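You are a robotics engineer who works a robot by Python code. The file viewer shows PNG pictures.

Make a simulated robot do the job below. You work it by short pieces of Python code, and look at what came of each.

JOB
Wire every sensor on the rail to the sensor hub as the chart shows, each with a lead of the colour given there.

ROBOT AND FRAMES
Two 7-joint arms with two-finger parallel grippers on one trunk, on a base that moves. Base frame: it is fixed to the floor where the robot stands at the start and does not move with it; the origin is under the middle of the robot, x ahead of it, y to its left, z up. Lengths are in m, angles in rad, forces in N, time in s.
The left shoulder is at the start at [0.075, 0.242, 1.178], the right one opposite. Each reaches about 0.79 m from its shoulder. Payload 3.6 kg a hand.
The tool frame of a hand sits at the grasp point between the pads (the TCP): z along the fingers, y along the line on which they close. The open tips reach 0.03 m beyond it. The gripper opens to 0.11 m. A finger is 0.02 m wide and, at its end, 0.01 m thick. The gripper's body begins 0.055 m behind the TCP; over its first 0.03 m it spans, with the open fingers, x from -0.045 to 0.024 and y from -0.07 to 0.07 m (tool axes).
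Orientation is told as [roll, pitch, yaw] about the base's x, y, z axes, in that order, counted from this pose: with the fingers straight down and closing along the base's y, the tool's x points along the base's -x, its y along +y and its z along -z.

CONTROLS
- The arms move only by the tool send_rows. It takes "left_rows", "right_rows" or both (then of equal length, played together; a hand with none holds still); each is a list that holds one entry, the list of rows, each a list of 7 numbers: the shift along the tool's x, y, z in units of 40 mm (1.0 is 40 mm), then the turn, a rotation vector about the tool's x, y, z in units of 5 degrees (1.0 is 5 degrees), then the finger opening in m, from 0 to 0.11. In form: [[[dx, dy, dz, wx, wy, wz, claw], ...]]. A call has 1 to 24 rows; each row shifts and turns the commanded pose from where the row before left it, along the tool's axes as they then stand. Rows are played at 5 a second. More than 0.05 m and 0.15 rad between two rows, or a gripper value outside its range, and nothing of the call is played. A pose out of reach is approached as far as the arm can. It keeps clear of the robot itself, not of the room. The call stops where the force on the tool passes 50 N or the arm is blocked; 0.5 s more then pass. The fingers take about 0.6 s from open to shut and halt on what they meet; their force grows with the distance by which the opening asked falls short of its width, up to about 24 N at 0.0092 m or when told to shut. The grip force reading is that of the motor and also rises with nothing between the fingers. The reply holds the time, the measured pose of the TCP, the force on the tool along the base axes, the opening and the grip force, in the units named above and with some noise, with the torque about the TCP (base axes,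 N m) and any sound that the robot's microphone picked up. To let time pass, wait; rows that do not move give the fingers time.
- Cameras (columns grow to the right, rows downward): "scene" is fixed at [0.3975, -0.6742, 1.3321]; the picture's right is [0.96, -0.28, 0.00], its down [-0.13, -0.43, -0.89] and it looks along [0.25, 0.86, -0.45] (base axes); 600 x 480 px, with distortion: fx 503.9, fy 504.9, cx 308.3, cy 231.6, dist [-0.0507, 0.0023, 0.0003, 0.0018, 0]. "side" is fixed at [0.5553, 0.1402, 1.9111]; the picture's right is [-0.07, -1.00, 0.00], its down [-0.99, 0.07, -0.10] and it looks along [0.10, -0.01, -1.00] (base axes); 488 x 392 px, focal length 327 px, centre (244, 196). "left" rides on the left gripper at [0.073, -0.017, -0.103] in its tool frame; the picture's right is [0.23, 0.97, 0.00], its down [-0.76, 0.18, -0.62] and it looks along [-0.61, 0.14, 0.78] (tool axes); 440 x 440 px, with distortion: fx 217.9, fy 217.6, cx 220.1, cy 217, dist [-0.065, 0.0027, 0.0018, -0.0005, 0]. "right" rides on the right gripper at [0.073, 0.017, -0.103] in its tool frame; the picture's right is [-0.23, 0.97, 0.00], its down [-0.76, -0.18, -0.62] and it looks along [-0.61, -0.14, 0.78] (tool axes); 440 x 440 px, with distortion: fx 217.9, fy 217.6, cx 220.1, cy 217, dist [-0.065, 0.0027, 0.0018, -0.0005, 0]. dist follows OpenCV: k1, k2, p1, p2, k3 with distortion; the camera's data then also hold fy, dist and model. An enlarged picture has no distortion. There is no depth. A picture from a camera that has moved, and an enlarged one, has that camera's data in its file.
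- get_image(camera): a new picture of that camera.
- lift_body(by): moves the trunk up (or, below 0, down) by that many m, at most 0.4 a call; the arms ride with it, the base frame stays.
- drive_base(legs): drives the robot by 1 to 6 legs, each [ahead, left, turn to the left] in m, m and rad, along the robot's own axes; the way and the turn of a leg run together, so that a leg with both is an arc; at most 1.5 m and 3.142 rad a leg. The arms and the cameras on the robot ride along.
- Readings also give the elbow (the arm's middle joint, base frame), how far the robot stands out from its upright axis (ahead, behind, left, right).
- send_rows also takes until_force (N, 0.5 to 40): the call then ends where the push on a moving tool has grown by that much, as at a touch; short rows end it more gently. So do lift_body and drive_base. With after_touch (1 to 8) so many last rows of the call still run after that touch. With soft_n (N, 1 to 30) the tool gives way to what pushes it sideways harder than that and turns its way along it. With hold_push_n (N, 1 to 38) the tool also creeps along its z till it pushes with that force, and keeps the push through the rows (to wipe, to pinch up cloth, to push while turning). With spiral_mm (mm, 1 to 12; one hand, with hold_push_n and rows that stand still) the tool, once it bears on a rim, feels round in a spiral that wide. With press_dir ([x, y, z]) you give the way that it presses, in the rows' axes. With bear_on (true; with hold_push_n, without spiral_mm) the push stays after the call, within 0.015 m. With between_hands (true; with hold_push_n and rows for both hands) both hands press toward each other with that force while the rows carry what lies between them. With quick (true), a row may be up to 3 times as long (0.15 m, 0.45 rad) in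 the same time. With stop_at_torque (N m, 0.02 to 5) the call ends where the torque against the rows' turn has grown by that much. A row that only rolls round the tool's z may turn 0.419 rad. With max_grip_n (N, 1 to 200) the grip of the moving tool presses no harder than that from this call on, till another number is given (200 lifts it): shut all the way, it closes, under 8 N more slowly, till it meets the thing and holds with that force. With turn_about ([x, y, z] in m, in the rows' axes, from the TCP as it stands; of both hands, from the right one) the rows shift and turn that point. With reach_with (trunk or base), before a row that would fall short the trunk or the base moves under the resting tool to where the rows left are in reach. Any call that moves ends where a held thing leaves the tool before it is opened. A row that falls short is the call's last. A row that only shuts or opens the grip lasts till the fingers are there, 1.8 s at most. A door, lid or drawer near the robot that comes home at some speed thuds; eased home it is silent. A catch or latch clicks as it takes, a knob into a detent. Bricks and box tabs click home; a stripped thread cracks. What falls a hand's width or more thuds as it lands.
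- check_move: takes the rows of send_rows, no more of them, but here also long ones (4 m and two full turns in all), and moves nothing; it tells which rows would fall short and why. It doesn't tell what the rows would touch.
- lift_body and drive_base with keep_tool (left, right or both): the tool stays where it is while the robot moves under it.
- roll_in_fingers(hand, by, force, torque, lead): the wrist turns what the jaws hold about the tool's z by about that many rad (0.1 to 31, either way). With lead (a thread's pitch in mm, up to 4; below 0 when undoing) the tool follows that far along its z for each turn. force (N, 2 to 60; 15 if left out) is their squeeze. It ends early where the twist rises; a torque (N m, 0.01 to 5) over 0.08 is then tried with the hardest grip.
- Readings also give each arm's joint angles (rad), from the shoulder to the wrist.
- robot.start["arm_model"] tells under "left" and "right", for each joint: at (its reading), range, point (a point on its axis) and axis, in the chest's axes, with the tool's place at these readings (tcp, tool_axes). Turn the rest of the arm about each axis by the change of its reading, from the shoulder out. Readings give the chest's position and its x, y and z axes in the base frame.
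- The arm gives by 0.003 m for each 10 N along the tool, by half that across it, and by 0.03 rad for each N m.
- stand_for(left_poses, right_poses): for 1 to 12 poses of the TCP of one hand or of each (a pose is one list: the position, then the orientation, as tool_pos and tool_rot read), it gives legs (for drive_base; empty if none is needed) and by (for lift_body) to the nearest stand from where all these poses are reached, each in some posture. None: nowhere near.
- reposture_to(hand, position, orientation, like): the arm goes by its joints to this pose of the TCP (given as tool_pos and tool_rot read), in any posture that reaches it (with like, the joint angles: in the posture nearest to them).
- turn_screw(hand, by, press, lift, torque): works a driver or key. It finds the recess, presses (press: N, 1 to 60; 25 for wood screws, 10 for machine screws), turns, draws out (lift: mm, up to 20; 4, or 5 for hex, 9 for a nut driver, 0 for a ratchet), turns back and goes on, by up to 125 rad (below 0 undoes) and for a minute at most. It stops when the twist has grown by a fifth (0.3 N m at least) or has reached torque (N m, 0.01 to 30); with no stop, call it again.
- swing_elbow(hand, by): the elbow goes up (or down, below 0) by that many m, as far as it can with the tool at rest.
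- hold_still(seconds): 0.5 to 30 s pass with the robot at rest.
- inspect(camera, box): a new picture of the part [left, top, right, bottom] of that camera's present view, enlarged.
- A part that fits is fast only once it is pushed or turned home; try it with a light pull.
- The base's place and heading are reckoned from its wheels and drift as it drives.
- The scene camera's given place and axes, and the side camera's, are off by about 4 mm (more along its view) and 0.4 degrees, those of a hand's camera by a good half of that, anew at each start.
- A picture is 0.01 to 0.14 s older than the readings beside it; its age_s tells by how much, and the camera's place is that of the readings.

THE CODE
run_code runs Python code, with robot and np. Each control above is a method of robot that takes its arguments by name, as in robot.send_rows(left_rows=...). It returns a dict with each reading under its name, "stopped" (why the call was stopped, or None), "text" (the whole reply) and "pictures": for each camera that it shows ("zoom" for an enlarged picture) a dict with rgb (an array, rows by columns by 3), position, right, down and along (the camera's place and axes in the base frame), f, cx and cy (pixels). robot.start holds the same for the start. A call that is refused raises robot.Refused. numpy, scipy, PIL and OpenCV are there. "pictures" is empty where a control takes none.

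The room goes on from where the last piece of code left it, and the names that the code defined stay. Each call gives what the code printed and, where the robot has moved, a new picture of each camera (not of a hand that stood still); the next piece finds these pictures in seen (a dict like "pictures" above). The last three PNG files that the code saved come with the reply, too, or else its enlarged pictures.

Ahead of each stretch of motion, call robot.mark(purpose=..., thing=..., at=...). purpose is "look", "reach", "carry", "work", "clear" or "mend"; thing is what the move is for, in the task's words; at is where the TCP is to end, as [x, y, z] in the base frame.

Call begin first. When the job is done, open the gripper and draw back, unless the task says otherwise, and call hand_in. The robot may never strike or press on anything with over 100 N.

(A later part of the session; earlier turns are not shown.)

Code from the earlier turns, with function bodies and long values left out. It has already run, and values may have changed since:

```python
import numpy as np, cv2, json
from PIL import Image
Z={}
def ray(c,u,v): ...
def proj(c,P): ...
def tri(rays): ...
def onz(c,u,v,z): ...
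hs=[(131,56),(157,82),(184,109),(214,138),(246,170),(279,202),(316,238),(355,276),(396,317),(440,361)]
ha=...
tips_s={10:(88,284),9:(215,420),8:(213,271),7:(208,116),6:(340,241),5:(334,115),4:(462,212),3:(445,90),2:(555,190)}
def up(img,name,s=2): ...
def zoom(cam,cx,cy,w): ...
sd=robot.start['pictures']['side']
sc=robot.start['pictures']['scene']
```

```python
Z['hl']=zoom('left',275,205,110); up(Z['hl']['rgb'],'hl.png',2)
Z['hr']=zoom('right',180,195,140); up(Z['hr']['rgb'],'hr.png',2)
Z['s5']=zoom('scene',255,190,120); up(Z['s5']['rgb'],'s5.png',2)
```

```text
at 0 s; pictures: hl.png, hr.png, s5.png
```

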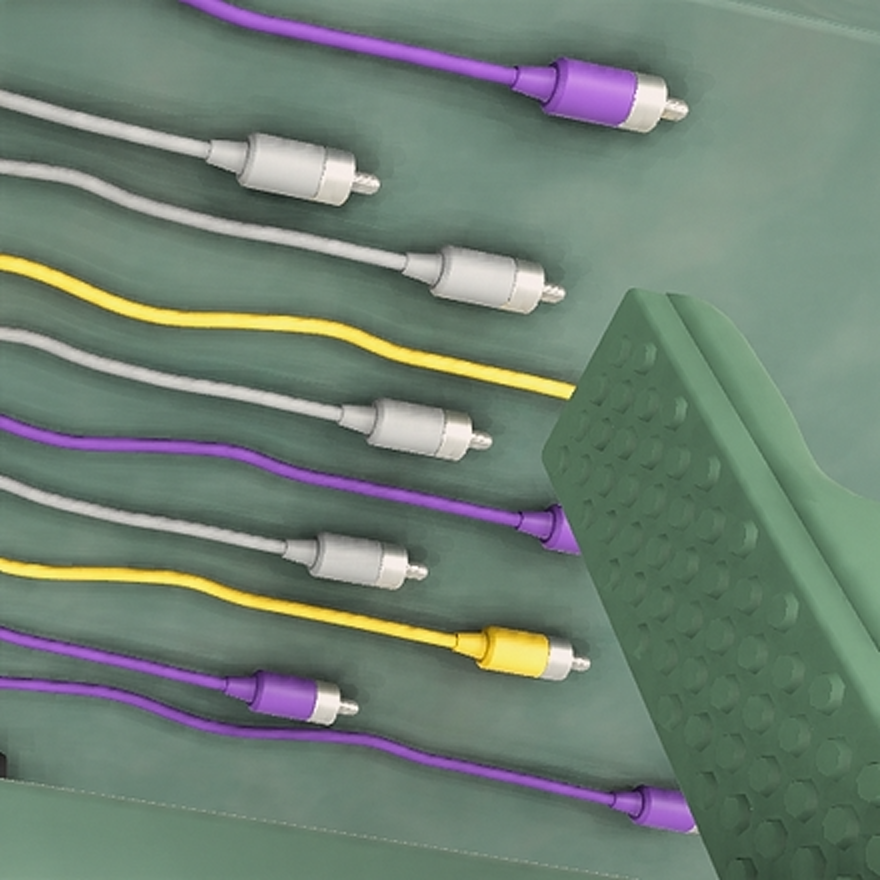

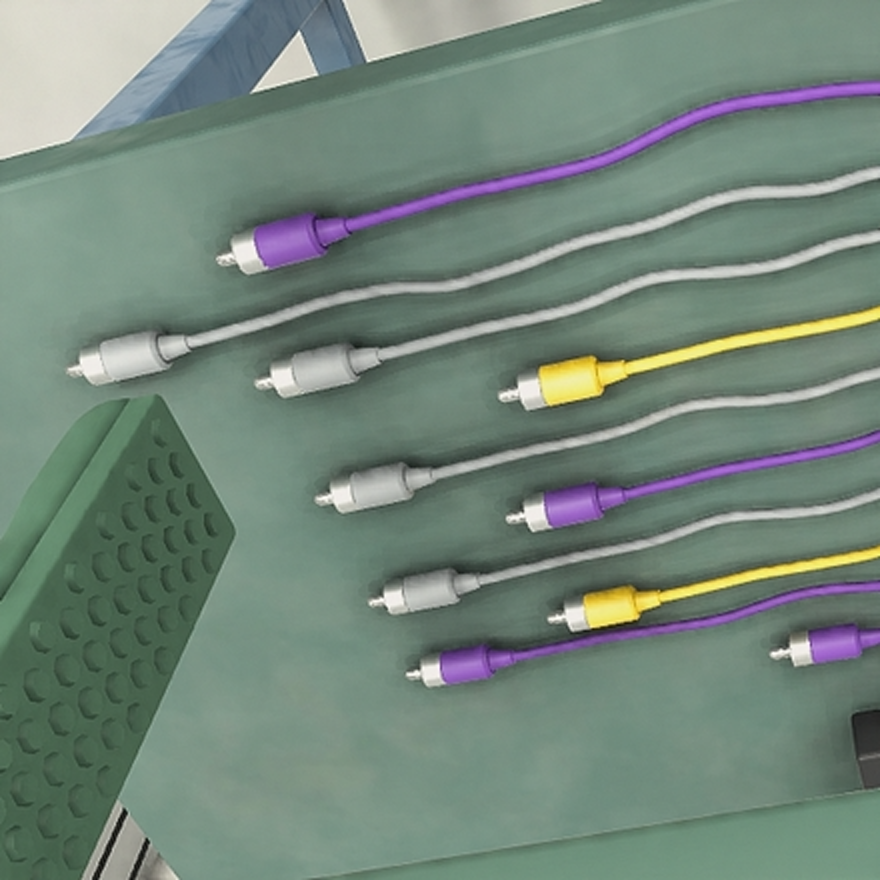

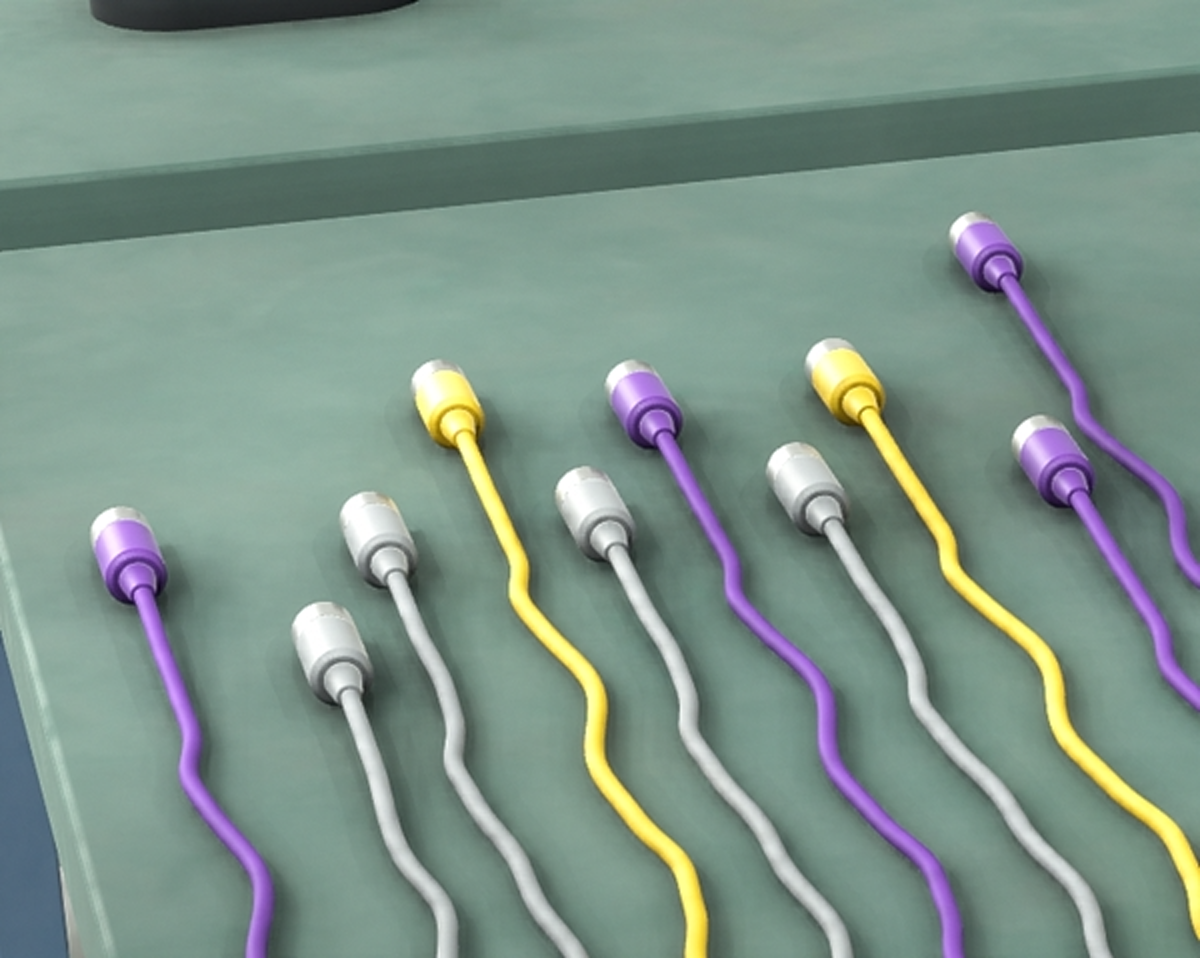

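```python
from scipy.optimize import least_squares
from scipy.spatial.transform import Rotation as Rot
OBS=[]  # (camname, picture, feature, u, v, sigma_px, stand)
def add(cam,pic,s,d,sig=0.8,stand=0):
    for k,(u,v) in d.items(): OBS.append((cam,pic,k,u/s,v/s,sig,stand))
def tb(side,d):
    o={}
    for k,(t,b) in d.items():
        if t: o[(side,k,'t')]=t
        if b: o[(side,k,'b')]=b
    return o
add('side',Z['L1'],2,tb('L',{1:((66,211),(231,202)),2:((595,252),(759,243)),3:((366,395),(531,383)),4:((605,466),(770,453)),5:((374,576),(540,564)),6:((614,647),(779,633)),7:((329,745),(496,733))}))
add('side',Z['L2'],2,tb('L',{8:((483,396),(670,382)),9:((735,457),(923,442)),10:((462,631),(652,612))}))
add('side',Z['R1'],2,tb('R',{1:((203,217),(19,228)),2:((800,266),(617,276)),3:((545,345),(361,360)),4:((818,422),(634,437)),5:((568,545),(384,561)),6:((842,624),(657,639))}))
add('side',Z['p1'],2,tb('R',{7:((326,474),(139,488)),8:((659,547),(473,562)),9:((914,607),(728,623)),10:((650,734),(463,751))}))
add('left',Z['hl'],2,tb('L',{10:((689,111),(516,77)),9:((379,185),(208,150)),8:((565,294),(404,263)),6:((493,442),(343,413)),5:(None,(521,520)),4:((428,573),(287,547)),3:((591,664),(457,641)),2:((359,709),(226,685)),1:(None,(615,800))}))
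add('right',Z['hr'],2,tb('R',{10:((217,261),(348,225)),9:((67,372),(189,343)),8:((255,384),(380,355)),7:((498,397),(626,368)),6:((315,500),(434,475)),5:((506,519),(624,495)),4:((369,603),(479,581)),3:((548,619),(660,598)),2:((407,675),(514,658)),1:((770,654),None)}))
add('scene',Z['s5'],2,tb('L',{10:(None,(143,594)),9:(None,(349,695)),8:(None,(396,579)),7:(None,(465,437)),6:(None,(616,551)),5:(None,(664,437)),4:(None,(833,526)),3:(None,(868,415)),2:(None,(1079,497)),1:(None,(1007,281))}),1.2)
add('scene',Z['s3'],1,tb('R',{k:(tips_s[k],b) for k,b in {10:(56,194),9:(174,313),8:(176,184),7:(175,47),6:(296,156),5:(295,45),4:(411,130),3:(398,24),2:(502,110)}.items()}),1.5)
add('scene',Z['hubs'],1,{('H',i+1):hs[i] for i in range(10)},0.6)
add('side',Z['huba'],1,{('H',i+1):ha[i] for i in range(10)},0.5)
add('side',Z['huba'],1,{('S',3):(31,142),('S',4):(112,136),('S',5):(192,129),('S',6):(272.5,123),('S',7):(352.5,116),('S',8):(432,110)},0.5)
add('scene',Z['s1'],1,{('S',1):(145,106),('S',2):(201,149),('S',3):(262,198),('S',4):(333,251),('S',5):(411,312),('S',6):(501,381)},0.7)
add('scene',Z['s2'],1,{('S',6):(96,37),('S',7):(159,85),('S',8):(232,140),('S',9):(317,206),('S',10):(416,284)},0.7)
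SN=['EYE 1','SEAT 1','DOOR','EYE 2','SEAT 2','AIR','EYE 3','SEAT 3','STOP','EYE 4']
CAMS=['side','scene','left','right']
def corr(c,d):
    # correction in the camera's own axes
    M=np.array([c['right'],c['down'],c['along']]).T
    U,_,Vt=np.linalg.svd(M); M=U@Vt
    M2=M@Rot.from_rotvec(d[3:]).as_matrix()
    o={k:v for k,v in c.items()}
    o['position']=np.array(c['position'])+M@d[:3]; o['right'],o['down'],o['along']=M2.T
    return o
PL=[(s,k) for s in 'LR' for k in range(1,11)]
def unpack(x):
    cams={n:x[6*i:6*i+6] for i,n in enumerate(CAMS)}
    hx,hy,hz,ha_,sx,sy,sz,sa,zp,Lp=x[24:34]
    F={}
    for i in range(10):
        F[('H',i+1)]=np.array([hx+np.sin(ha_)*(i-4.5)*0.04,hy-np.cos(ha_)*(i-4.5)*0.04,hz])
        F[('S',i+1)]=np.array([sx+np.sin(sa)*(i-4.5)*0.08,sy-np.cos(sa)*(i-4.5)*0.08,sz])
    for j,(s,k) in enumerate(PL):
        px,py,a=x[34+3*j:37+3*j]
        t=np.array([px,py,zp]); F[(s,k,'t')]=t; F[(s,k,'b')]=t-Lp*np.array([np.cos(a),np.sin(a),0])
    return cams,F
x0=np.zeros(94); x0[24:34]=[0.814,0.162,0.876,0.01,0.902,0.163,0.912,0.01,0.853,0.05]
for j,(s,k) in enumerate(PL):
    o=[o for o in OBS if o[0]=='side' and o[2]==(s,k,'t')][0]
    p=onz(o[1],o[3],o[4],0.853); x0[34+3*j:37+3*j]=[p[0],p[1],np.pi/2*(1 if s=='L' else -1)]
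def res(x):
    cams,F=unpack(x); r=[]; cache={}
    for cam,pic,k,u,v,sig,st in OBS:
        if id(pic) not in cache: cache[id(pic)]=corr(pic,cams[cam])
        r+=list((proj(cache[id(pic)],F[k])-[u,v])/sig)
    for n in CAMS:
        s=1 if n in('side','scene') else 0.55
        r+=list(cams[n][:3]/(np.array([0.003,0.003,0.005])*s))+list(cams[n][3:]/(0.005*s))
    return np.array(r)
sol=least_squares(res,x0,x_scale=0.001)
cams,F=unpack(sol.x); print('rms',np.sqrt(np.mean(sol.fun**2)))
cov=np.linalg.inv(sol.jac.T@sol.jac); print(sol.x[24:34]); print(np.sqrt(np.diag(cov))[24:40])
for n in CAMS: print(n,cams[n])
for j,(s,k) in enumerate(PL): print(s,k,F[(s,k,'t')],np.degrees(sol.x[36+3*j]).round(1))
```

```text
rms 0.4837499758803472
[0.8052 0.1614 0.8811 0.0129 0.8933 0.1627 0.9168 0.0131 0.8589 0.0492]
[0.0015 0.0014 0.0017 0.0019 0.0015 0.0015 0.0017 0.0019 0.0016 0.0001 0.0019 0.0016 0.0125 0.0018 0.0015 0.0108]
side [ 0.0004  0.0039  0.0002 -0.0032  0.0004 -0.0002]
scene [-0.0007  0.0008  0.0031  0.0044 -0.0056  0.0032]
left [-0.0004  0.0011 -0.0041 -0.0039 -0.0002  0.0019]
right [0.0005 0.0001 0.005  0.0009 0.0007 0.0004]
L 1 [0.7292 0.6504 0.8589] 88.8
L 2 [0.7054 0.493  0.8589] 89.1
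L 3 [0.6672 0.5628 0.8589] 90.2
L 4 [0.6412 0.4927 0.8589] 90.4
L 5 [0.6135 0.5623 0.8589] 90.1
L 6 [0.5873 0.4923 0.8589] 90.5
L 7 [0.5646 0.5772 0.8589] 90.1
L 8 [0.5336 0.4912 0.8589] 90.5
L 9 [0.513  0.4261 0.8589] 90.5
L 10 [0.4734 0.4991 0.8589] 91.7
R 1 [ 0.7175 -0.0868  0.8589] -90.7
R 2 [ 0.6928 -0.2444  0.8589] -91.2
R 3 [ 0.6765 -0.1745  0.8589] -89.4
R 4 [ 0.6506 -0.2448  0.8589] -89.6
R 5 [ 0.6227 -0.1755  0.8589] -89.5
R 6 [ 0.5966 -0.2454  0.8589] -89.7
R 7 [ 0.5685 -0.1605  0.8589] -89.7
R 8 [ 0.5429 -0.2462  0.8589] -89.5
R 9 [ 0.5223 -0.3113  0.8589] -89.4
R 10 [ 0.4945 -0.2384  0.8589] -88.6
at 0 s; pictures: none, as the robot has not moved
```

```python
R0=np.diag([-1.,1,-1])
def rpy2R(r): return Rot.from_euler('xyz',r).as_matrix()@R0
def R2rpy(R): return Rot.from_matrix(R@R0.T).as_euler('xyz')
ALPHA=np.radians(42)
UP=np.array([0,0,1.])
def Rgrasp(az,al=None):
    al=ALPHA if al is None else al
    p=np.array([np.cos(az),np.sin(az),0]); z=np.cos(al)*p-np.sin(al)*UP; x=np.sin(al)*p+np.cos(al)*UP
    return np.array([x,np.cross(z,x),z]).T
def Rins(az,al=None):
    # az: heading in which the fingers point
    al=ALPHA if al is None else al
    h=np.array([np.cos(az),np.sin(az),0]); z=-np.cos(al)*UP+np.sin(al)*h; x=-np.sin(al)*UP-np.cos(al)*h
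    return np.array([x,np.cross(z,x),z]).T
def tip_in_tool(al=None,back=0.030,hgt=0.0065):
    al=ALPHA if al is None else al
    p=np.array([np.sin(al),0,np.cos(al)]); u=np.array([np.cos(al),0,-np.sin(al)])
    return np.array([-0.01,0,0.03])+back*p+hgt*u
def pose6(P,R): return [float(v) for v in list(P)+list(R2rpy(R))]
def gpose(s,k):
    t=F[(s,k,'t')]; d=t-F[(s,k,'b')]; R=Rgrasp(np.arctan2(d[1],d[0])); return t-R@tip_in_tool(),R
def ipose(key,az,h=0):
    R=Rins(az); return F[key]+[0,0,h-0.01]-R@tip_in_tool(),R
print(tip_in_tool())
for az in (0,30,60):
    a=np.radians(az)
    L=[gpose('L',1),gpose('L',9),gpose('L',10),gpose('L',2),ipose(('S',1),-a),ipose(('S',6),-a),ipose(('H',2),-a),ipose(('H',10),-a)]
    Rr=[gpose('R',1),gpose('R',9),gpose('R',10),gpose('R',2),ipose(('S',10),a),ipose(('S',5),a),ipose(('H',9),a),ipose(('H',1),a)]
    r=robot.stand_for(left_poses=[pose6(*p) for p in L],right_poses=[pose6(*p) for p in Rr]); print(az,r['text'])
    r=robot.stand_for(left_poses=[pose6(*p) for p in L[:4]],right_poses=[pose6(*p) for p in Rr[:4]]); print(az,r['text'])
```

```text
[0.0149 0.     0.0479]
0 legs: None
by: None
0 legs: [[0.225, 0.225, 0.0]]
by: 0.0
30 legs: [[0.3, 0.15, 0.0]]
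by: 0.1
30 legs: [[0.225, 0.225, 0.0]]
by: 0.0
60 legs: [[0.3, 0.15, 0.0]]
by: 0.1
60 legs: [[0.225, 0.225, 0.0]]
by: 0.0
at 0 s; pictures: scene, side
```

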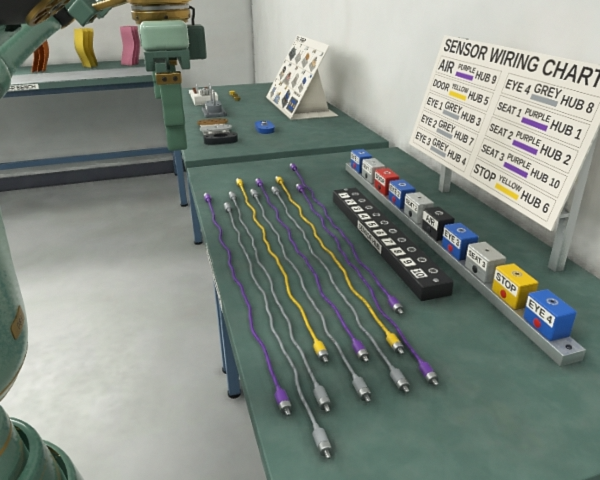

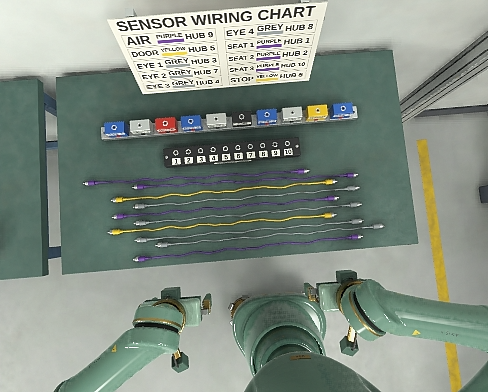

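```python
AM=robot.start['arm_model']
def rotm(a,t):
    a=np.array(a)/np.linalg.norm(a); K=np.array([[0,-a[2],a[1]],[a[2],0,-a[0]],[-a[1],a[0],0]])
    return np.eye(3)+np.sin(t)*K+(1-np.cos(t))*K@K
def fk(h,q,full=False):
    m=AM[h]; R=np.eye(3); t=np.zeros(3); pts=[]; axs=[]
    for i in range(7):
        p=np.array(m['point'][i]); a=np.array(m['axis'][i]); Ri=rotm(a,q[i]-m['at'][i])
        pts.append(R@p+t); axs.append(R@a)
        t=t+R@(p-Ri@p); R=R@Ri
    P=R@np.array(m['tcp'])+t; Rt=R@np.array(m['tool_axes']).T
    return (P,Rt,np.array(pts),np.array(axs)) if full else (P,Rt)
st=robot.start
CA=np.array(st['chest axes']).T; CP=np.array(st['chest position'])
for h in('left','right'):
    P,R,pts,_=fk(h,st[h+'_joint angles'],True); print(CP+CA@P,st[h+'_tool_pos'],R2rpy(CA@R),CP+CA@pts[3],st[h+'_elbow'])
scc=corr(sc,cams['scene']); sdc=corr(sd,cams['side'])
for p in [(0,240),(12,270),(24,310),(28,345),(20,370),(0,400),(15,420),(60,450),(80,478)]:
    o,d=ray(scc,*p); print(p,o+d*(0-o[1])/d[1], o+d*(-0.05-o[1])/d[1])
for p in [(62,273),(417,243)]: print(onz(sdc,*p,0.851))
print([onz(sdc,280,293,z) for z in (0.1,0.2,0.3)])
```

```text
[0.3991 0.2929 1.1808] [0.3978, 0.292, 1.1804] [-0.0016  0.0004  0.0021] [0.2103 0.5    1.2978] [0.2082, 0.4986, 1.2957]
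[ 0.4096 -0.0494  1.1911] [0.4092, -0.05, 1.1903] [-0.0006  0.0004 -0.0004] [ 0.3199 -0.3235  1.3571] [0.3184, -0.327, 1.3557]
(0, 240) [0.1639 0.     1.0282] [ 0.1813 -0.05    1.0507]
(12, 270) [ 0.1672 -0.      0.9814] [ 0.1843 -0.05    1.0073]
(24, 310) [0.1664 0.     0.9151] [ 0.1836 -0.05    0.946 ]
(28, 345) [0.1568 0.     0.854 ] [ 0.1747 -0.05    0.8894]
(20, 370) [0.1346 0.     0.8109] [ 0.1542 -0.05    0.8496]
(0, 400) [0.0923 0.     0.7603] [ 0.115  -0.05    0.8027]
(15, 420) [0.1022 0.     0.7147] [ 0.1242 -0.05    0.7605]
(60, 450) [0.1513 0.     0.6306] [ 0.1697 -0.05    0.6827]
(80, 478) [0.1672 0.     0.5538] [ 0.1843 -0.05    0.6115]
[0.447  0.7288 0.851 ]
[ 0.4594 -0.4114  0.851 ]
[array([ 0.181 , -0.0293,  0.1   ]), array([ 0.2015, -0.02  ,  0.2   ]), array([ 0.2219, -0.0106,  0.3   ])]
at 0 s; pictures: none, as the robot has not moved
```

```python
from scipy.optimize import brentq
def nrm(a): a=np.array(a,float); return a/np.linalg.norm(a)
def sub1(w,u,v):
    u=u-w*(w@u); v=v-w*(w@v); return np.arctan2(w@np.cross(u,v),u@v)
def dec3(w1,w2,w3,R):
    u=w3; v=R@w3; c=w1@w2
    a=(c*(w2@u)-w1@v)/(c*c-1); b=(c*(w1@v)-w2@u)/(c*c-1); cr=np.cross(w1,w2)
    g2=(1-a*a-b*b-2*a*b*c)/(cr@cr)
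    if g2<0: return []
    out=[]
    for g in (np.sqrt(g2),-np.sqrt(g2)):
        z=a*w1+b*w2+g*cr; t2=sub1(w2,u,z); t1=sub1(w1,z,v)
        R3=(rotm(w1,t1)@rotm(w2,t2)).T@R; e=nrm(np.cross(w3,w2)); t3=sub1(w3,e,R3@e)
        out.append(np.array([t1,t2,t3]))
    return out
def ikall(h,P,R,n=72):
    m=AM[h]; A=[nrm(a) for a in m['axis']]; pts=np.array(m['point']); at=np.array(m['at']); rg=np.array(m['range'])
    T=np.array(m['tool_axes']).T; U,_,Vt=np.linalg.svd(T); T=U@Vt
    S=pts[1]; W0=pts[5]; E=pts[3]; W=P+R@T.T@(W0-np.array(m['tcp'])); D=np.linalg.norm(W-S)
    f=lambda q: np.linalg.norm(E+rotm(A[3],q-at[3])@(W0-E)-S)-D
    qs=np.linspace(rg[3,0],rg[3,1],25); fs=[f(q) for q in qs]; out=[]
    for i in range(24):
        if fs[i]*fs[i+1]<0:
            q4=brentq(f,qs[i],qs[i+1]); R4=rotm(A[3],q4-at[3]); w=nrm(E+R4@(W0-E)-S); d=nrm(W-S)
            Rb=rotm(np.cross(w,d),np.arccos(np.clip(w@d,-1,1)))
            for psi in np.linspace(0,2*np.pi,n,endpoint=False):
                Rs=rotm(d,psi)@Rb
                for a in dec3(A[0],A[1],A[2],Rs):
                    for b in dec3(A[4],A[5],A[6],(Rs@R4).T@R@T.T):
                        q=at+np.r_[a,q4-at[3],b]; mid=rg.mean(1); q=mid+(q-mid+np.pi)%(2*np.pi)-np.pi
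                        mg=np.min(np.minimum(q-rg[:,0],rg[:,1]-q))
                        if mg>0: out.append((mg,q,S+Rs@(E-S)))
    return out,D
def chest(bx,by,dz=0,pitch=0.153,fx=0):
    return np.array([0.0554+bx+fx,by,1.1813+dz]),Rot.from_euler('y',pitch).as_matrix()
def rep(name,h,PR,ch):
    c,Rc=ch; P,R=PR; s,D=ikall(h,Rc.T@(P-c),Rc.T@R)
    txt=f'{name:14s} D={D:.3f} '
    for sg in (-1,1):
        ss=[x for x in s if np.sign(x[1][5])==sg and (c+Rc@x[2])[2]>0.95 and abs(x[2][1])>0.17]
        if ss:
            b=max(ss,key=lambda x:x[0]); txt+=f'| n={len(ss):2d} m={b[0]:.2f} q={np.round(b[1],1)} el={np.round(c+Rc@b[2],2)} '
        else: txt+='| none '
    print(txt)
np.set_printoptions(precision=4,suppress=True,linewidth=250)
ch=chest(0.22,0.16)
for k in (1,2,5,7,9,10): rep(f'gL{k}','left',gpose('L',k),ch)
for k in (1,2,5,7,9,10): rep(f'gR{k}','right',gpose('R',k),ch)
for az in (0,30,60):
    for key in [('S',1),('S',4),('S',6),('H',1),('H',5),('H',10)]: rep(f'L {key} {az}','left',ipose(key,-np.radians(az)),ch)
```

```text
gL1            D=0.468 | n=19 m=0.69 q=[ 1.5  0.9 -1.9  1.6  1.6 -2.2 -0. ] el=[0.51 0.62 1.13] | n=15 m=0.28 q=[ 1.   0.8 -1.1  1.6  2.5  2.6  1. ] el=[0.48 0.61 1.04] 
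gL2            D=0.453 | n=11 m=0.48 q=[ 1.7  0.5 -2.1  1.6  2.  -2.3  0.5] el=[0.58 0.52 1.15] | n= 8 m=0.31 q=[ 1.8  0.4 -2.3  1.6 -2.6  2.1  2.1] el=[0.59 0.51 1.18] 
gL5            D=0.363 | n= 7 m=0.42 q=[ 1.7  0.8 -2.1  2.   2.  -2.4  0.7] el=[0.53 0.61 1.16] | n= 4 m=0.14 q=[ 1.8  0.7 -2.4  2.  -2.7  2.2  2.2] el=[0.55 0.59 1.19] 
gL7            D=0.320 | n= 8 m=0.30 q=[ 1.6  0.9 -2.1  2.2  2.  -2.5  0.9] el=[0.5  0.64 1.14] | n= 4 m=0.09 q=[ 1.9  0.8 -2.5  2.2 -2.8  2.2  2.4] el=[0.53 0.61 1.2 ] 
gL9            D=0.323 | n=10 m=0.31 q=[ 1.7  0.3 -2.2  2.2  2.4 -2.4  1.4] el=[0.59 0.48 1.14] | n= 7 m=0.28 q=[ 1.7  0.3 -2.2  2.2 -2.5  2.3  2.7] el=[0.6  0.47 1.16] 
gL10           D=0.267 | n= 6 m=0.09 q=[ 1.6  0.6 -2.2  2.4  2.4 -2.7  1.5] el=[0.55 0.57 1.12] | n= 4 m=0.09 q=[ 1.7  0.5 -2.3  2.4 -2.7  2.3  2.7] el=[0.57 0.54 1.15] 
gR1            D=0.493 | n=11 m=0.47 q=[ 1.7  0.2 -2.1  1.4  2.2 -2.3  0.5] el=[ 0.6  -0.12  1.15] | n= 8 m=0.34 q=[ 1.7  0.2 -2.2  1.4 -2.5  2.2  2. ] el=[ 0.61 -0.11  1.16] 
gR2            D=0.438 | n=10 m=0.49 q=[ 1.7  0.7 -2.1  1.7  1.9 -2.3  0.4] el=[ 0.55 -0.26  1.15] | n= 6 m=0.22 q=[ 1.8  0.6 -2.3  1.7 -2.6  2.1  2.1] el=[ 0.56 -0.24  1.18] 
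gR5            D=0.380 | n= 8 m=0.43 q=[ 1.7  0.6 -2.1  2.   2.1 -2.4  0.8] el=[ 0.57 -0.23  1.16] | n= 6 m=0.26 q=[ 1.8  0.5 -2.3  2.  -2.6  2.2  2.3] el=[ 0.58 -0.21  1.19] 
gR7            D=0.340 | n= 7 m=0.36 q=[ 1.7  0.6 -2.2  2.1  2.3 -2.5  1.1] el=[ 0.57 -0.23  1.15] | n= 6 m=0.25 q=[ 1.8  0.5 -2.3  2.1 -2.6  2.2  2.5] el=[ 0.58 -0.2   1.18] 
gR9            D=0.287 | n=11 m=0.17 q=[ 1.7  1.1 -2.3  2.3  1.7 -2.4  0.7] el=[ 0.44 -0.36  1.16] | n= 7 m=0.15 q=[-1.   2.4  0.2  2.3 -2.7  1.8  2.7] el=[ 0.52 -0.29  1.25] 
gR10           D=0.262 | n= 4 m=0.07 q=[ 1.8  0.8 -2.5  2.4  2.  -2.4  1.1] el=[ 0.53 -0.29  1.17] | n= 1 m=0.03 q=[ 1.8  0.7 -2.5  2.4 -2.8  2.2  2.6] el=[ 0.54 -0.27  1.19] 
L ('S', 1) 0   D=0.470 | n=41 m=0.96 q=[ 1.4  1.  -1.4  1.6  1.2 -1.   1. ] el=[0.48 0.65 1.13] | n=30 m=0.53 q=[ 1.9  1.  -2.   1.6 -2.3  0.8 -2.4] el=[0.5  0.64 1.19] 
L ('S', 4) 0   D=0.472 | n=28 m=0.88 q=[ 1.6  0.5 -1.6  1.5  1.1 -1.4  1.6] el=[0.58 0.52 1.13] | n=16 m=0.39 q=[ 1.9  0.4 -2.2  1.5 -2.5  1.  -1.9] el=[0.59 0.49 1.22] 
L ('S', 6) 0   D=0.537 | n=20 m=0.40 q=[ 1.5 -0.  -1.6  1.1  1.1 -1.5  1.7] el=[0.6  0.37 1.12] | n=13 m=0.36 q=[ 1.8 -0.  -1.9  1.1 -2.5  1.2 -2. ] el=[0.61 0.36 1.18] 
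L ('H', 1) 0   D=0.385 | n=19 m=0.56 q=[ 1.6  0.8 -1.8  2.   1.  -1.4  1.9] el=[0.54 0.59 1.13] | n= 6 m=0.09 q=[ 2.1  0.5 -2.5  2.  -2.8  1.  -1.4] el=[0.57 0.53 1.26] 
L ('H', 5) 0   D=0.441 | n=24 m=0.69 q=[ 1.4  0.3 -1.6  1.7  1.1 -1.7  2. ] el=[0.59 0.46 1.09] | n=15 m=0.26 q=[ 2.   0.1 -2.2  1.7 -2.6  1.2 -1.5] el=[0.6  0.41 1.23] 
L ('H', 10) 0  D=0.569 | none | none 
L ('S', 1) 30  D=0.512 | n=61 m=1.21 q=[ 1.   0.8 -0.5  1.3  1.6 -1.3 -0. ] el=[0.48 0.62 1.04] | n=58 m=0.59 q=[ 1.   0.8 -0.5  1.3 -2.3  1.3  2.4] el=[0.48 0.62 1.04] 
L ('S', 4) 30  D=0.479 | n=31 m=1.01 q=[ 1.4  0.6 -1.4  1.5  1.3 -1.   0.7] el=[0.56 0.56 1.11] | n=18 m=0.42 q=[ 1.9  0.5 -2.1  1.5 -2.   0.5 -2.5] el=[0.57 0.54 1.22] 
L ('S', 6) 30  D=0.521 | n=28 m=0.60 q=[ 1.5  0.2 -1.5  1.3  1.2 -1.1  1. ] el=[0.6  0.43 1.12] | n=18 m=0.55 q=[ 1.8  0.2 -1.9  1.3 -2.2  0.8 -2.4] el=[0.61 0.42 1.18] 
L ('H', 1) 30  D=0.399 | n=21 m=0.62 q=[ 1.5  0.9 -1.7  1.9  1.1 -0.9  0.9] el=[0.5  0.63 1.13] | n=17 m=0.38 q=[ 1.7  0.9 -1.9  1.9 -2.5  0.7 -2.5] el=[0.51 0.63 1.16] 
L ('H', 5) 30  D=0.426 | n=22 m=0.75 q=[ 1.6  0.5 -1.8  1.8  1.  -1.   1.4] el=[0.58 0.52 1.13] | n=15 m=0.24 q=[ 1.9  0.3 -2.2  1.8 -2.6  0.8 -1.8] el=[0.59 0.48 1.22] 
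L ('H', 10) 30 D=0.531 | none | none 
L ('S', 1) 60  D=0.583 | n=52 m=0.68 q=[ 1.2  0.3  0.5  0.7  1.2 -2.2 -0.7] el=[0.57 0.51 1.06] | n=53 m=0.68 q=[ 1.4  0.8 -1.2  0.7 -1.5  1.5  1.4] el=[0.53 0.6  1.12] 
L ('S', 4) 60  D=0.530 | n=31 m=0.94 q=[ 1.3  0.5 -1.1  1.2  1.9 -1.2 -0.3] el=[0.56 0.54 1.08] | n=28 m=0.80 q=[ 1.3  0.5 -1.   1.2 -2.   1.3  2.2] el=[0.56 0.53 1.07] 
L ('S', 6) 60  D=0.553 | n=26 m=0.61 q=[ 1.6  0.2 -1.6  1.   1.9 -0.9 -0.1] el=[0.6  0.44 1.13] | n=26 m=0.55 q=[ 1.3  0.2 -1.1  1.  -2.2  1.2  2.4] el=[0.59 0.42 1.07] 
L ('H', 1) 60  D=0.456 | n=21 m=0.89 q=[ 1.4  0.9 -1.5  1.6  1.9 -0.8 -0.3] el=[0.5  0.63 1.11] | n=24 m=0.72 q=[ 0.9  0.8 -0.7  1.6 -2.1  1.3  2.2] el=[0.47 0.6  1.02] 
L ('H', 5) 60  D=0.462 | n=23 m=0.92 q=[ 1.3  0.5 -1.3  1.6  1.5 -1.   0.2] el=[0.55 0.54 1.06] | n=16 m=0.41 q=[ 1.   0.4 -0.9  1.6 -2.5  1.3  2.6] el=[0.53 0.51 1.  ] 
L ('H', 10) 60 D=0.541 | n=17 m=0.36 q=[ 1.5 -0.  -1.6  1.1  1.4 -0.8  0.4] el=[0.59 0.36 1.1 ] | n= 6 m=0.23 q=[ 1.2 -0.1 -1.1  1.1 -2.6  1.2  2.8] el=[0.56 0.34 1.03]
at 0 s; pictures: none, as the robot has not moved
```

```python
def score(h,PR,ch):
    c,Rc=ch; P,R=PR; s,D=ikall(h,Rc.T@(P-c),Rc.T@R,n=48)
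    o=[]
    for sg in (-1,1):
        ss=[x for x in s if np.sign(x[1][5])==sg and (c+Rc@x[2])[2]>0.95 and abs(x[2][1])>0.17 and x[1][0]>0]
        o.append(f'{max([x[0] for x in ss]) if ss else -1:.2f}')
    return '/'.join(o)
for al in (42,48):
  ALPHA=np.radians(al)
  for bx,dz,pt in [(0.22,0,0.153),(0.22,0.06,0.12),(0.22,0.12,0.1),(0.18,0.06,0.12)]:
    ch=chest(bx,0.16,dz,pt)
    print(al,bx,dz,'G',[score('left',gpose('L',k),ch) for k in (1,2,7,9,10)],[score('right',gpose('R',k),ch) for k in (1,9,10)])
    print('     I',[score('left',ipose(key,-np.radians(az)),ch) for key,az in [(('S',1),15),(('S',6),30),(('H',1),30),(('H',6),30),(('H',8),45),(('H',10),45),(('H',10),60)]])
```

```text
42 0.22 0 G ['0.69/0.28', '0.44/0.31', '0.30/0.04', '0.31/0.28', '0.09/0.09'] ['0.44/0.32', '0.17/0.04', '0.07/-1.00']
     I ['1.05/0.29', '0.60/0.55', '0.62/0.38', '0.77/0.28', '0.59/0.53', '0.33/0.33', '0.36/0.23']
42 0.22 0.06 G ['0.78/0.65', '0.52/0.31', '0.42/0.14', '0.33/0.20', '0.25/0.13'] ['0.54/0.31', '0.32/0.20', '0.23/0.12']
     I ['1.13/0.27', '0.56/0.53', '0.72/0.26', '0.74/0.13', '0.56/0.43', '0.30/0.29', '0.32/0.24']
42 0.22 0.12 G ['0.91/0.75', '0.61/0.46', '0.57/0.24', '0.37/0.17', '0.32/0.10'] ['0.55/0.33', '0.51/0.37', '0.38/0.19']
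     I ['1.22/0.27', '0.51/0.47', '0.86/0.19', '0.70/0.01', '0.51/0.35', '-1.00/-1.00', '-1.00/-1.00']
42 0.18 0.06 G ['0.85/0.69', '0.58/0.37', '0.50/0.14', '0.39/0.28', '0.31/0.14'] ['0.53/0.34', '0.44/0.18', '0.32/0.08']
     I ['1.11/0.30', '0.45/0.37', '0.90/0.43', '0.69/0.30', '0.49/0.43', '-1.00/-1.00', '-1.00/-1.00']
48 0.22 0 G ['0.71/0.30', '0.56/0.29', '0.26/0.12', '0.24/0.24', '0.04/0.04'] ['0.55/0.40', '0.14/0.10', '0.03/0.03']
     I ['1.00/0.29', '0.64/0.48', '0.59/0.23', '0.78/0.01', '0.63/0.27', '0.38/0.34', '0.41/0.30']
48 0.22 0.06 G ['0.84/0.64', '0.63/0.32', '0.40/0.18', '0.38/0.24', '0.19/0.10'] ['0.59/0.38', '0.29/0.29', '0.19/0.18']
     I ['1.09/0.46', '0.60/0.35', '0.70/0.15', '0.77/0.03', '0.60/0.15', '0.34/0.27', '0.37/0.26']
48 0.22 0.12 G ['0.99/0.72', '0.73/0.44', '0.57/0.31', '0.47/0.21', '0.37/0.12'] ['0.63/0.32', '0.46/0.44', '0.37/0.29']
     I ['1.23/0.47', '0.55/0.24', '0.86/0.12', '0.73/-1.00', '0.55/0.09', '0.27/0.16', '0.28/0.26']
48 0.18 0.06 G ['0.91/0.71', '0.70/0.35', '0.53/0.16', '0.48/0.27', '0.29/0.17'] ['0.61/0.37', '0.41/0.27', '0.30/0.14']
     I ['1.16/0.34', '0.50/0.48', '0.88/0.28', '0.72/0.01', '0.54/0.40', '-1.00/-1.00', '-1.00/-1.00']
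at 0 s; pictures: none, as the robot has not moved
```

```python
ALPHA=np.radians(42)
robot.mark(purpose='reach',thing='first purple lead',at=[0.62,0.45,1.24])
r=robot.drive_base(legs=[[0.22,0.158,0.0]]); print(r['text'])
r=robot.lift_body(by=0.06); print(r['text'])
S=r
```

```text
clock: 3.1
left_tool_pos: [0.6207, 0.4515, 1.179]
left_tool_rot: [-0.002, 0.002, 0.004]
left_wrist_force: [-0.1, -0.4, 1.4]
left_wrist_torque: [-0.04, 0.02, -0.02]
left_finger_gap: 0.1099
left_grasp_force: 0.1
left_joint angles: [2.498, 1.049, -1.864, 1.977, 2.861, -2.224, 1.716]
left_elbow: [0.4295, 0.6574, 1.2977]
right_tool_pos: [0.6303, 0.1113, 1.1899]
right_tool_rot: [-0.002, 0.003, 0.003]
right_wrist_force: [0.6, -0.1, 0.1]
right_wrist_torque: [-0.02, -0.01, 0.0]
right_finger_gap: 0.1099
right_grasp_force: 0.0
right_joint angles: [2.368, 0.36, -1.691, 1.726, -1.593, 1.95, -2.44]
right_elbow: [0.5413, -0.1636, 1.3573]
trunk travel left (down, up): [-0.294, 0.469]
robot x, y, heading: [0.2234, 0.1589, -0.001]
stands out: [0.468, 0.305, 0.571, 0.383]
chest position: [0.2788, 0.16, 1.1803]
chest axes: [[0.9881, 0.0017, -0.1537], [-0.0019, 1.0, -0.0011], [0.1537, 0.0014, 0.9881]]
clock: 4.5
left_tool_pos: [0.6206, 0.4519, 1.2388]
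left_tool_rot: [0.001, 0.002, 0.004]
left_wrist_force: [0.3, -0.4, 0.0]
left_wrist_torque: [0.0, 0.01, 0.02]
left_finger_gap: 0.1099
left_grasp_force: 0.1
left_joint angles: [2.501, 0.998, -1.967, 1.911, 2.822, -2.147, 1.611]
left_elbow: [0.4173, 0.6486, 1.3717]
right_tool_pos: [0.6309, 0.1103, 1.2497]
right_tool_rot: [-0.001, 0.004, 0.003]
right_wrist_force: [0.3, 0.1, 0.8]
right_wrist_torque: [0.03, 0.01, 0.0]
right_finger_gap: 0.1099
right_grasp_force: 0.2
right_joint angles: [2.307, 0.342, -1.705, 1.66, -1.618, 1.967, -2.499]
right_elbow: [0.5267, -0.1598, 1.4153]
trunk travel left (down, up): [-0.354, 0.409]
robot x, y, heading: [0.2233, 0.1587, -0.001]
stands out: [0.468, 0.304, 0.563, 0.381]
chest position: [0.2608, 0.1599, 1.2384]
chest axes: [[0.9944, 0.0018, -0.1059], [-0.0018, 1.0, -0.0003], [0.1059, 0.0005, 0.9944]]
at 4 s; pictures: scene, right, left, side
```

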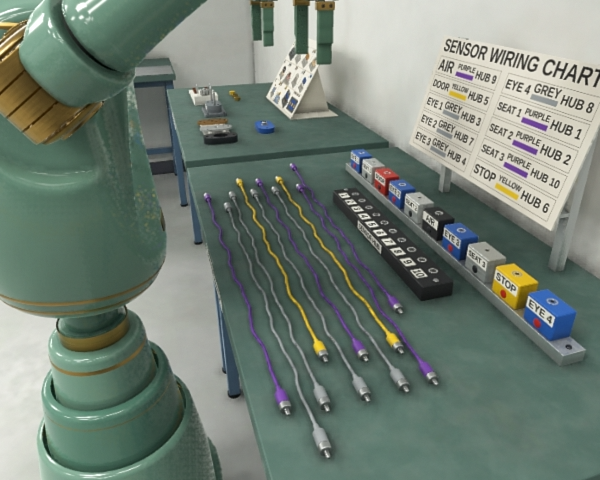

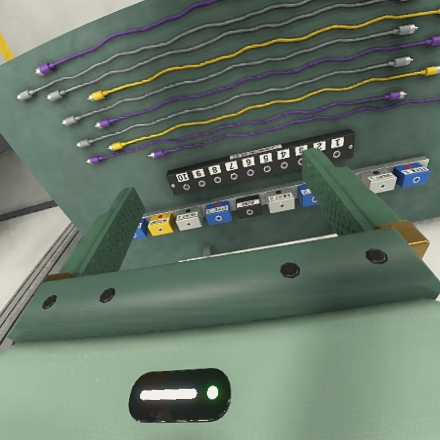

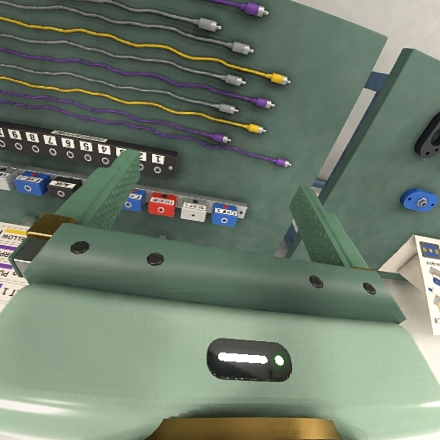

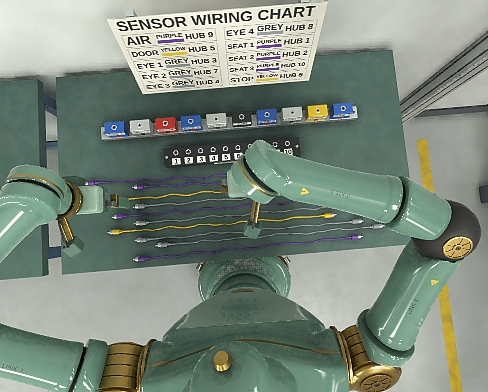

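```python
def projN(c,P):
    d=np.asarray(P)-np.array(c['position']); w=d@c['along']
    x=d@c['right']/w; y=d@c['down']/w
    if c.get('dist') is not None:
        k1,k2,p1,p2,k3=c['dist']; r2=x*x+y*y; s=1+k1*r2+k2*r2*r2+k3*r2**3
        x,y=x*s+2*p1*x*y+p2*(r2+2*x*x), y*s+p1*(r2+2*y*y)+2*p2*x*y
    return np.stack([c['cx']+c['f']*x,c['cy']+c.get('fy',c['f'])*y],-1)
def rect(c,C,half=0.016,px=0.0002):
    n=int(round(half/px)); g=np.arange(-n,n+1)*px
    P=np.zeros((2*n+1,2*n+1,3)); P[...,0]=C[0]-g[:,None]; P[...,1]=C[1]-g[None,:]; P[...,2]=C[2]
    uv=(projN(c,P)-0.5).astype(np.float32)
    return cv2.remap(c['rgb'],uv[...,0],uv[...,1],cv2.INTER_CUBIC),P
def ringtpl(px=0.0002):
    n=int(0.0098/px); g=np.arange(-n,n+1)*px; r=np.hypot(g[:,None],g[None,:])
    return r
def findsock(c,C,srch=0.007):
    px=0.0002; img,P=rect(c,C,0.0098+srch,px); g=cv2.GaussianBlur(img.astype(np.float32).min(2),(0,0),1.0)
    r=ringtpl(px); best=None
    for T in (np.where(r<0.003,0.25,np.where(r<0.0036,0.7,np.where(r<0.0051,0.1,np.where(r<0.0076,1,0.1)))), np.where(r<0.003,0.1,np.where(r<0.0051,0.85,np.where(r<0.0076,1,0.85)))):
        T=cv2.GaussianBlur(T.astype(np.float32),(0,0),1.5)
        m=cv2.matchTemplate(g,T,cv2.TM_CCOEFF_NORMED); _,mx,_,(j,i)=cv2.minMaxLoc(m)
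        if best is None or mx>best[0]: best=(mx,i,j,m)
    mx,i,j,m=best; di=dj=0
    if 0<i<m.shape[0]-1 and 0<j<m.shape[1]-1:
        di=0.5*(m[i-1,j]-m[i+1,j])/(m[i-1,j]-2*m[i,j]+m[i+1,j]); dj=0.5*(m[i,j-1]-m[i,j+1])/(m[i,j-1]-2*m[i,j]+m[i,j+1])
    n=r.shape[0]//2; Q=P[i+n,j+n]+np.array([-di*px,-dj*px,0])
    vis=img.copy(); cv2.circle(vis,(int((j+n+dj)*16),int((i+n+di)*16)),int(0.0076/px*16),(255,0,0),1,cv2.LINE_AA,4)
    return Q,projN(c,Q),mx,vis
def zoomat(cam,P,w,pic=None):
    pic=pic or robot.get_image(camera=cam)['pictures'][cam]
    u,v=projN(pic,P); return zoom(cam,u,v,w)
def sheet(ims,name,cols=6,sz=170):
    ims=[cv2.resize(i,(sz,sz),interpolation=cv2.INTER_CUBIC) for i in ims]
    while len(ims)%cols: ims.append(np.zeros((sz,sz,3),np.uint8))
    Image.fromarray(np.vstack([np.hstack(ims[i:i+cols]) for i in range(0,len(ims),cols)])).save(name)
CAND=[];vs=[]
for cam,groups in {'right':[[('H',10),('H',9),('H',8),('S',9),('S',8),('S',7)],[('H',6),('H',5),('H',4),('S',6),('S',5)],[('H',1),('S',2),('S',1)]],'left':[[('H',8),('H',7),('H',6),('H',5),('H',4),('S',7),('S',6)],[('H',1),('S',3),('S',2),('S',1)]]}.items():
    for g in groups:
        z=zoomat(cam,np.mean([F[k] for k in g],0),120,seen[cam]); c=corr(z,cams[cam])
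        for k in g:
            Q,uv,mx,vis=findsock(c,F[k]); vs.append(vis); CAND.append((cam,z,k,uv[0],uv[1],0.4,1)); print(cam,k,((Q-F[k])*1000).round(1),round(mx,2))
sheet(vs,'sock.png',7)
Z['hl2']=zoom('left',245,95,160); up(Z['hl2']['rgb'],'hl2.png',2)
Z['hr2']=zoom('right',100,110,170); up(Z['hr2']['rgb'],'hr2.png',2)
```

```text
right ('H', 10) [3.  2.4 0. ] 0.83
right ('H', 9) [2.8 2.4 0. ] 0.84
right ('H', 8) [2.5 2.4 0. ] 0.83
right ('S', 9) [3.5 2.7 0. ] 0.75
right ('S', 8) [3.3 2.7 0. ] 0.93
right ('S', 7) [2.6 2.8 0. ] 0.85
right ('H', 6) [2.  2.4 0. ] 0.82
right ('H', 5) [1.8 2.3 0. ] 0.82
right ('H', 4) [1.5 2.3 0. ] 0.82
right ('S', 6) [2.2 2.7 0. ] 0.82
right ('S', 5) [1.8 2.8 0. ] 0.92
right ('H', 1) [0.7 2.2 0. ] 0.83
right ('S', 2) [0.2 2.7 0. ] 0.93
right ('S', 1) [-0.5  2.5  0. ] 0.87
left ('H', 8) [2.3 2.9 0. ] 0.82
left ('H', 7) [2.1 3.2 0. ] 0.82
left ('H', 6) [1.8 3.4 0. ] 0.82
left ('H', 5) [1.5 3.6 0. ] 0.82
left ('H', 4) [1.3 3.8 0. ] 0.81
left ('S', 7) [2.9 2.9 0. ] 0.84
left ('S', 6) [2.4 3.5 0. ] 0.82
left ('H', 1) [0.6 4.1 0. ] 0.81
left ('S', 3) [0.8 4.4 0. ] 0.84
left ('S', 2) [0.4 4.6 0. ] 0.93
left ('S', 1) [-0.3  4.7  0. ] 0.84
at 4 s; pictures: sock.png, hl2.png, hr2.png
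```

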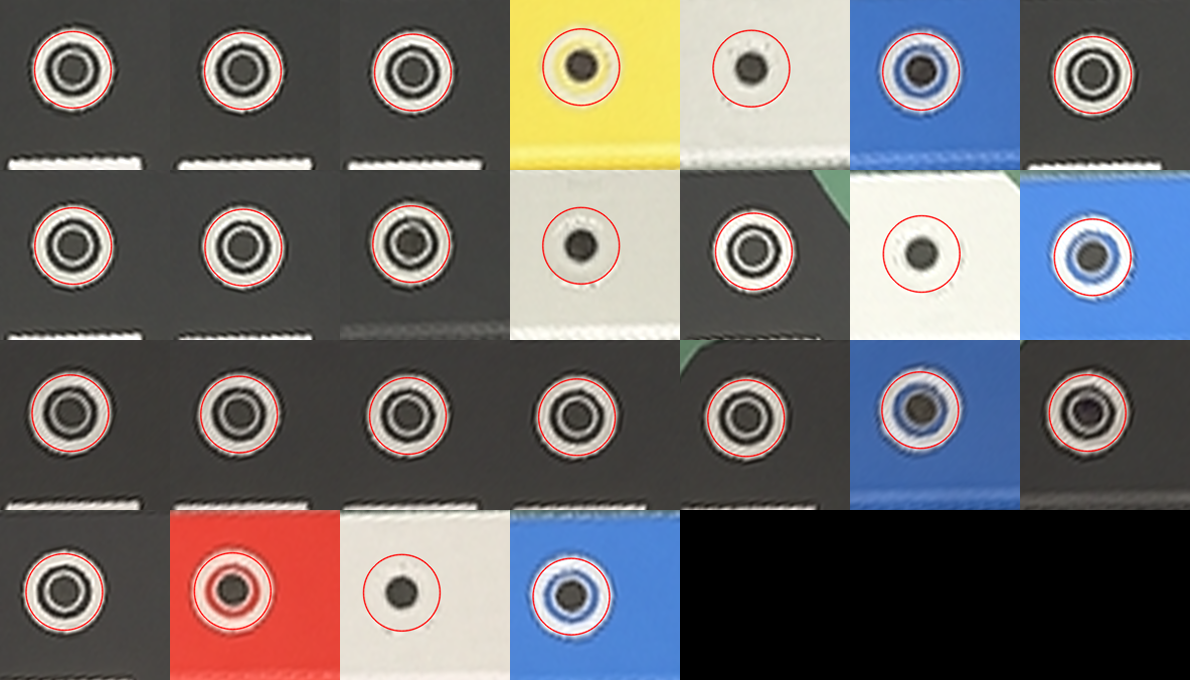

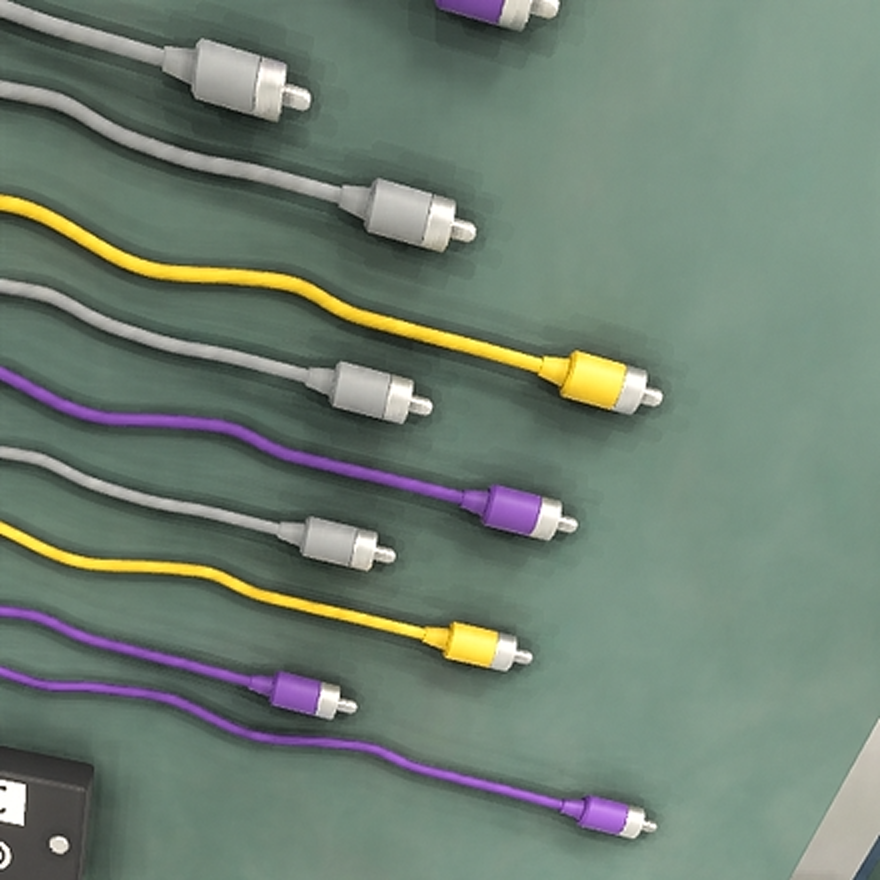

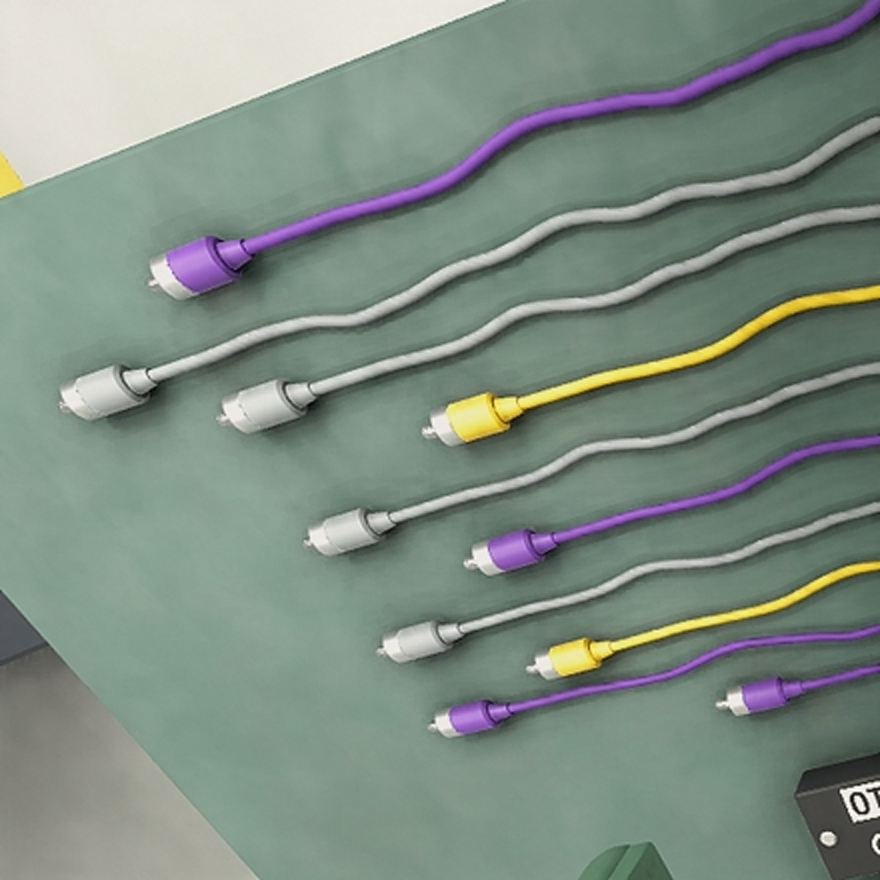

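```python
ims=[]
for cam,pts in {'left':[(125,168),(305,205)],'right':[(133,203),(318,168)]}.items():
    for i,(u,v) in enumerate(pts):
        Z[cam+'f%d'%i]=zoom(cam,u,v,80); ims.append(Z[cam+'f%d'%i]['rgb'])
up(np.hstack(ims[:2]),'fl.png',1.5); up(np.hstack(ims[2:]),'fr.png',1.5)
S=robot.get_image(camera='left'); print(S.keys())
```

```text
dict_keys(['stopped', 'text', 'taken', 'pictures'])
at 4 s; pictures: fl.png, fr.png
```

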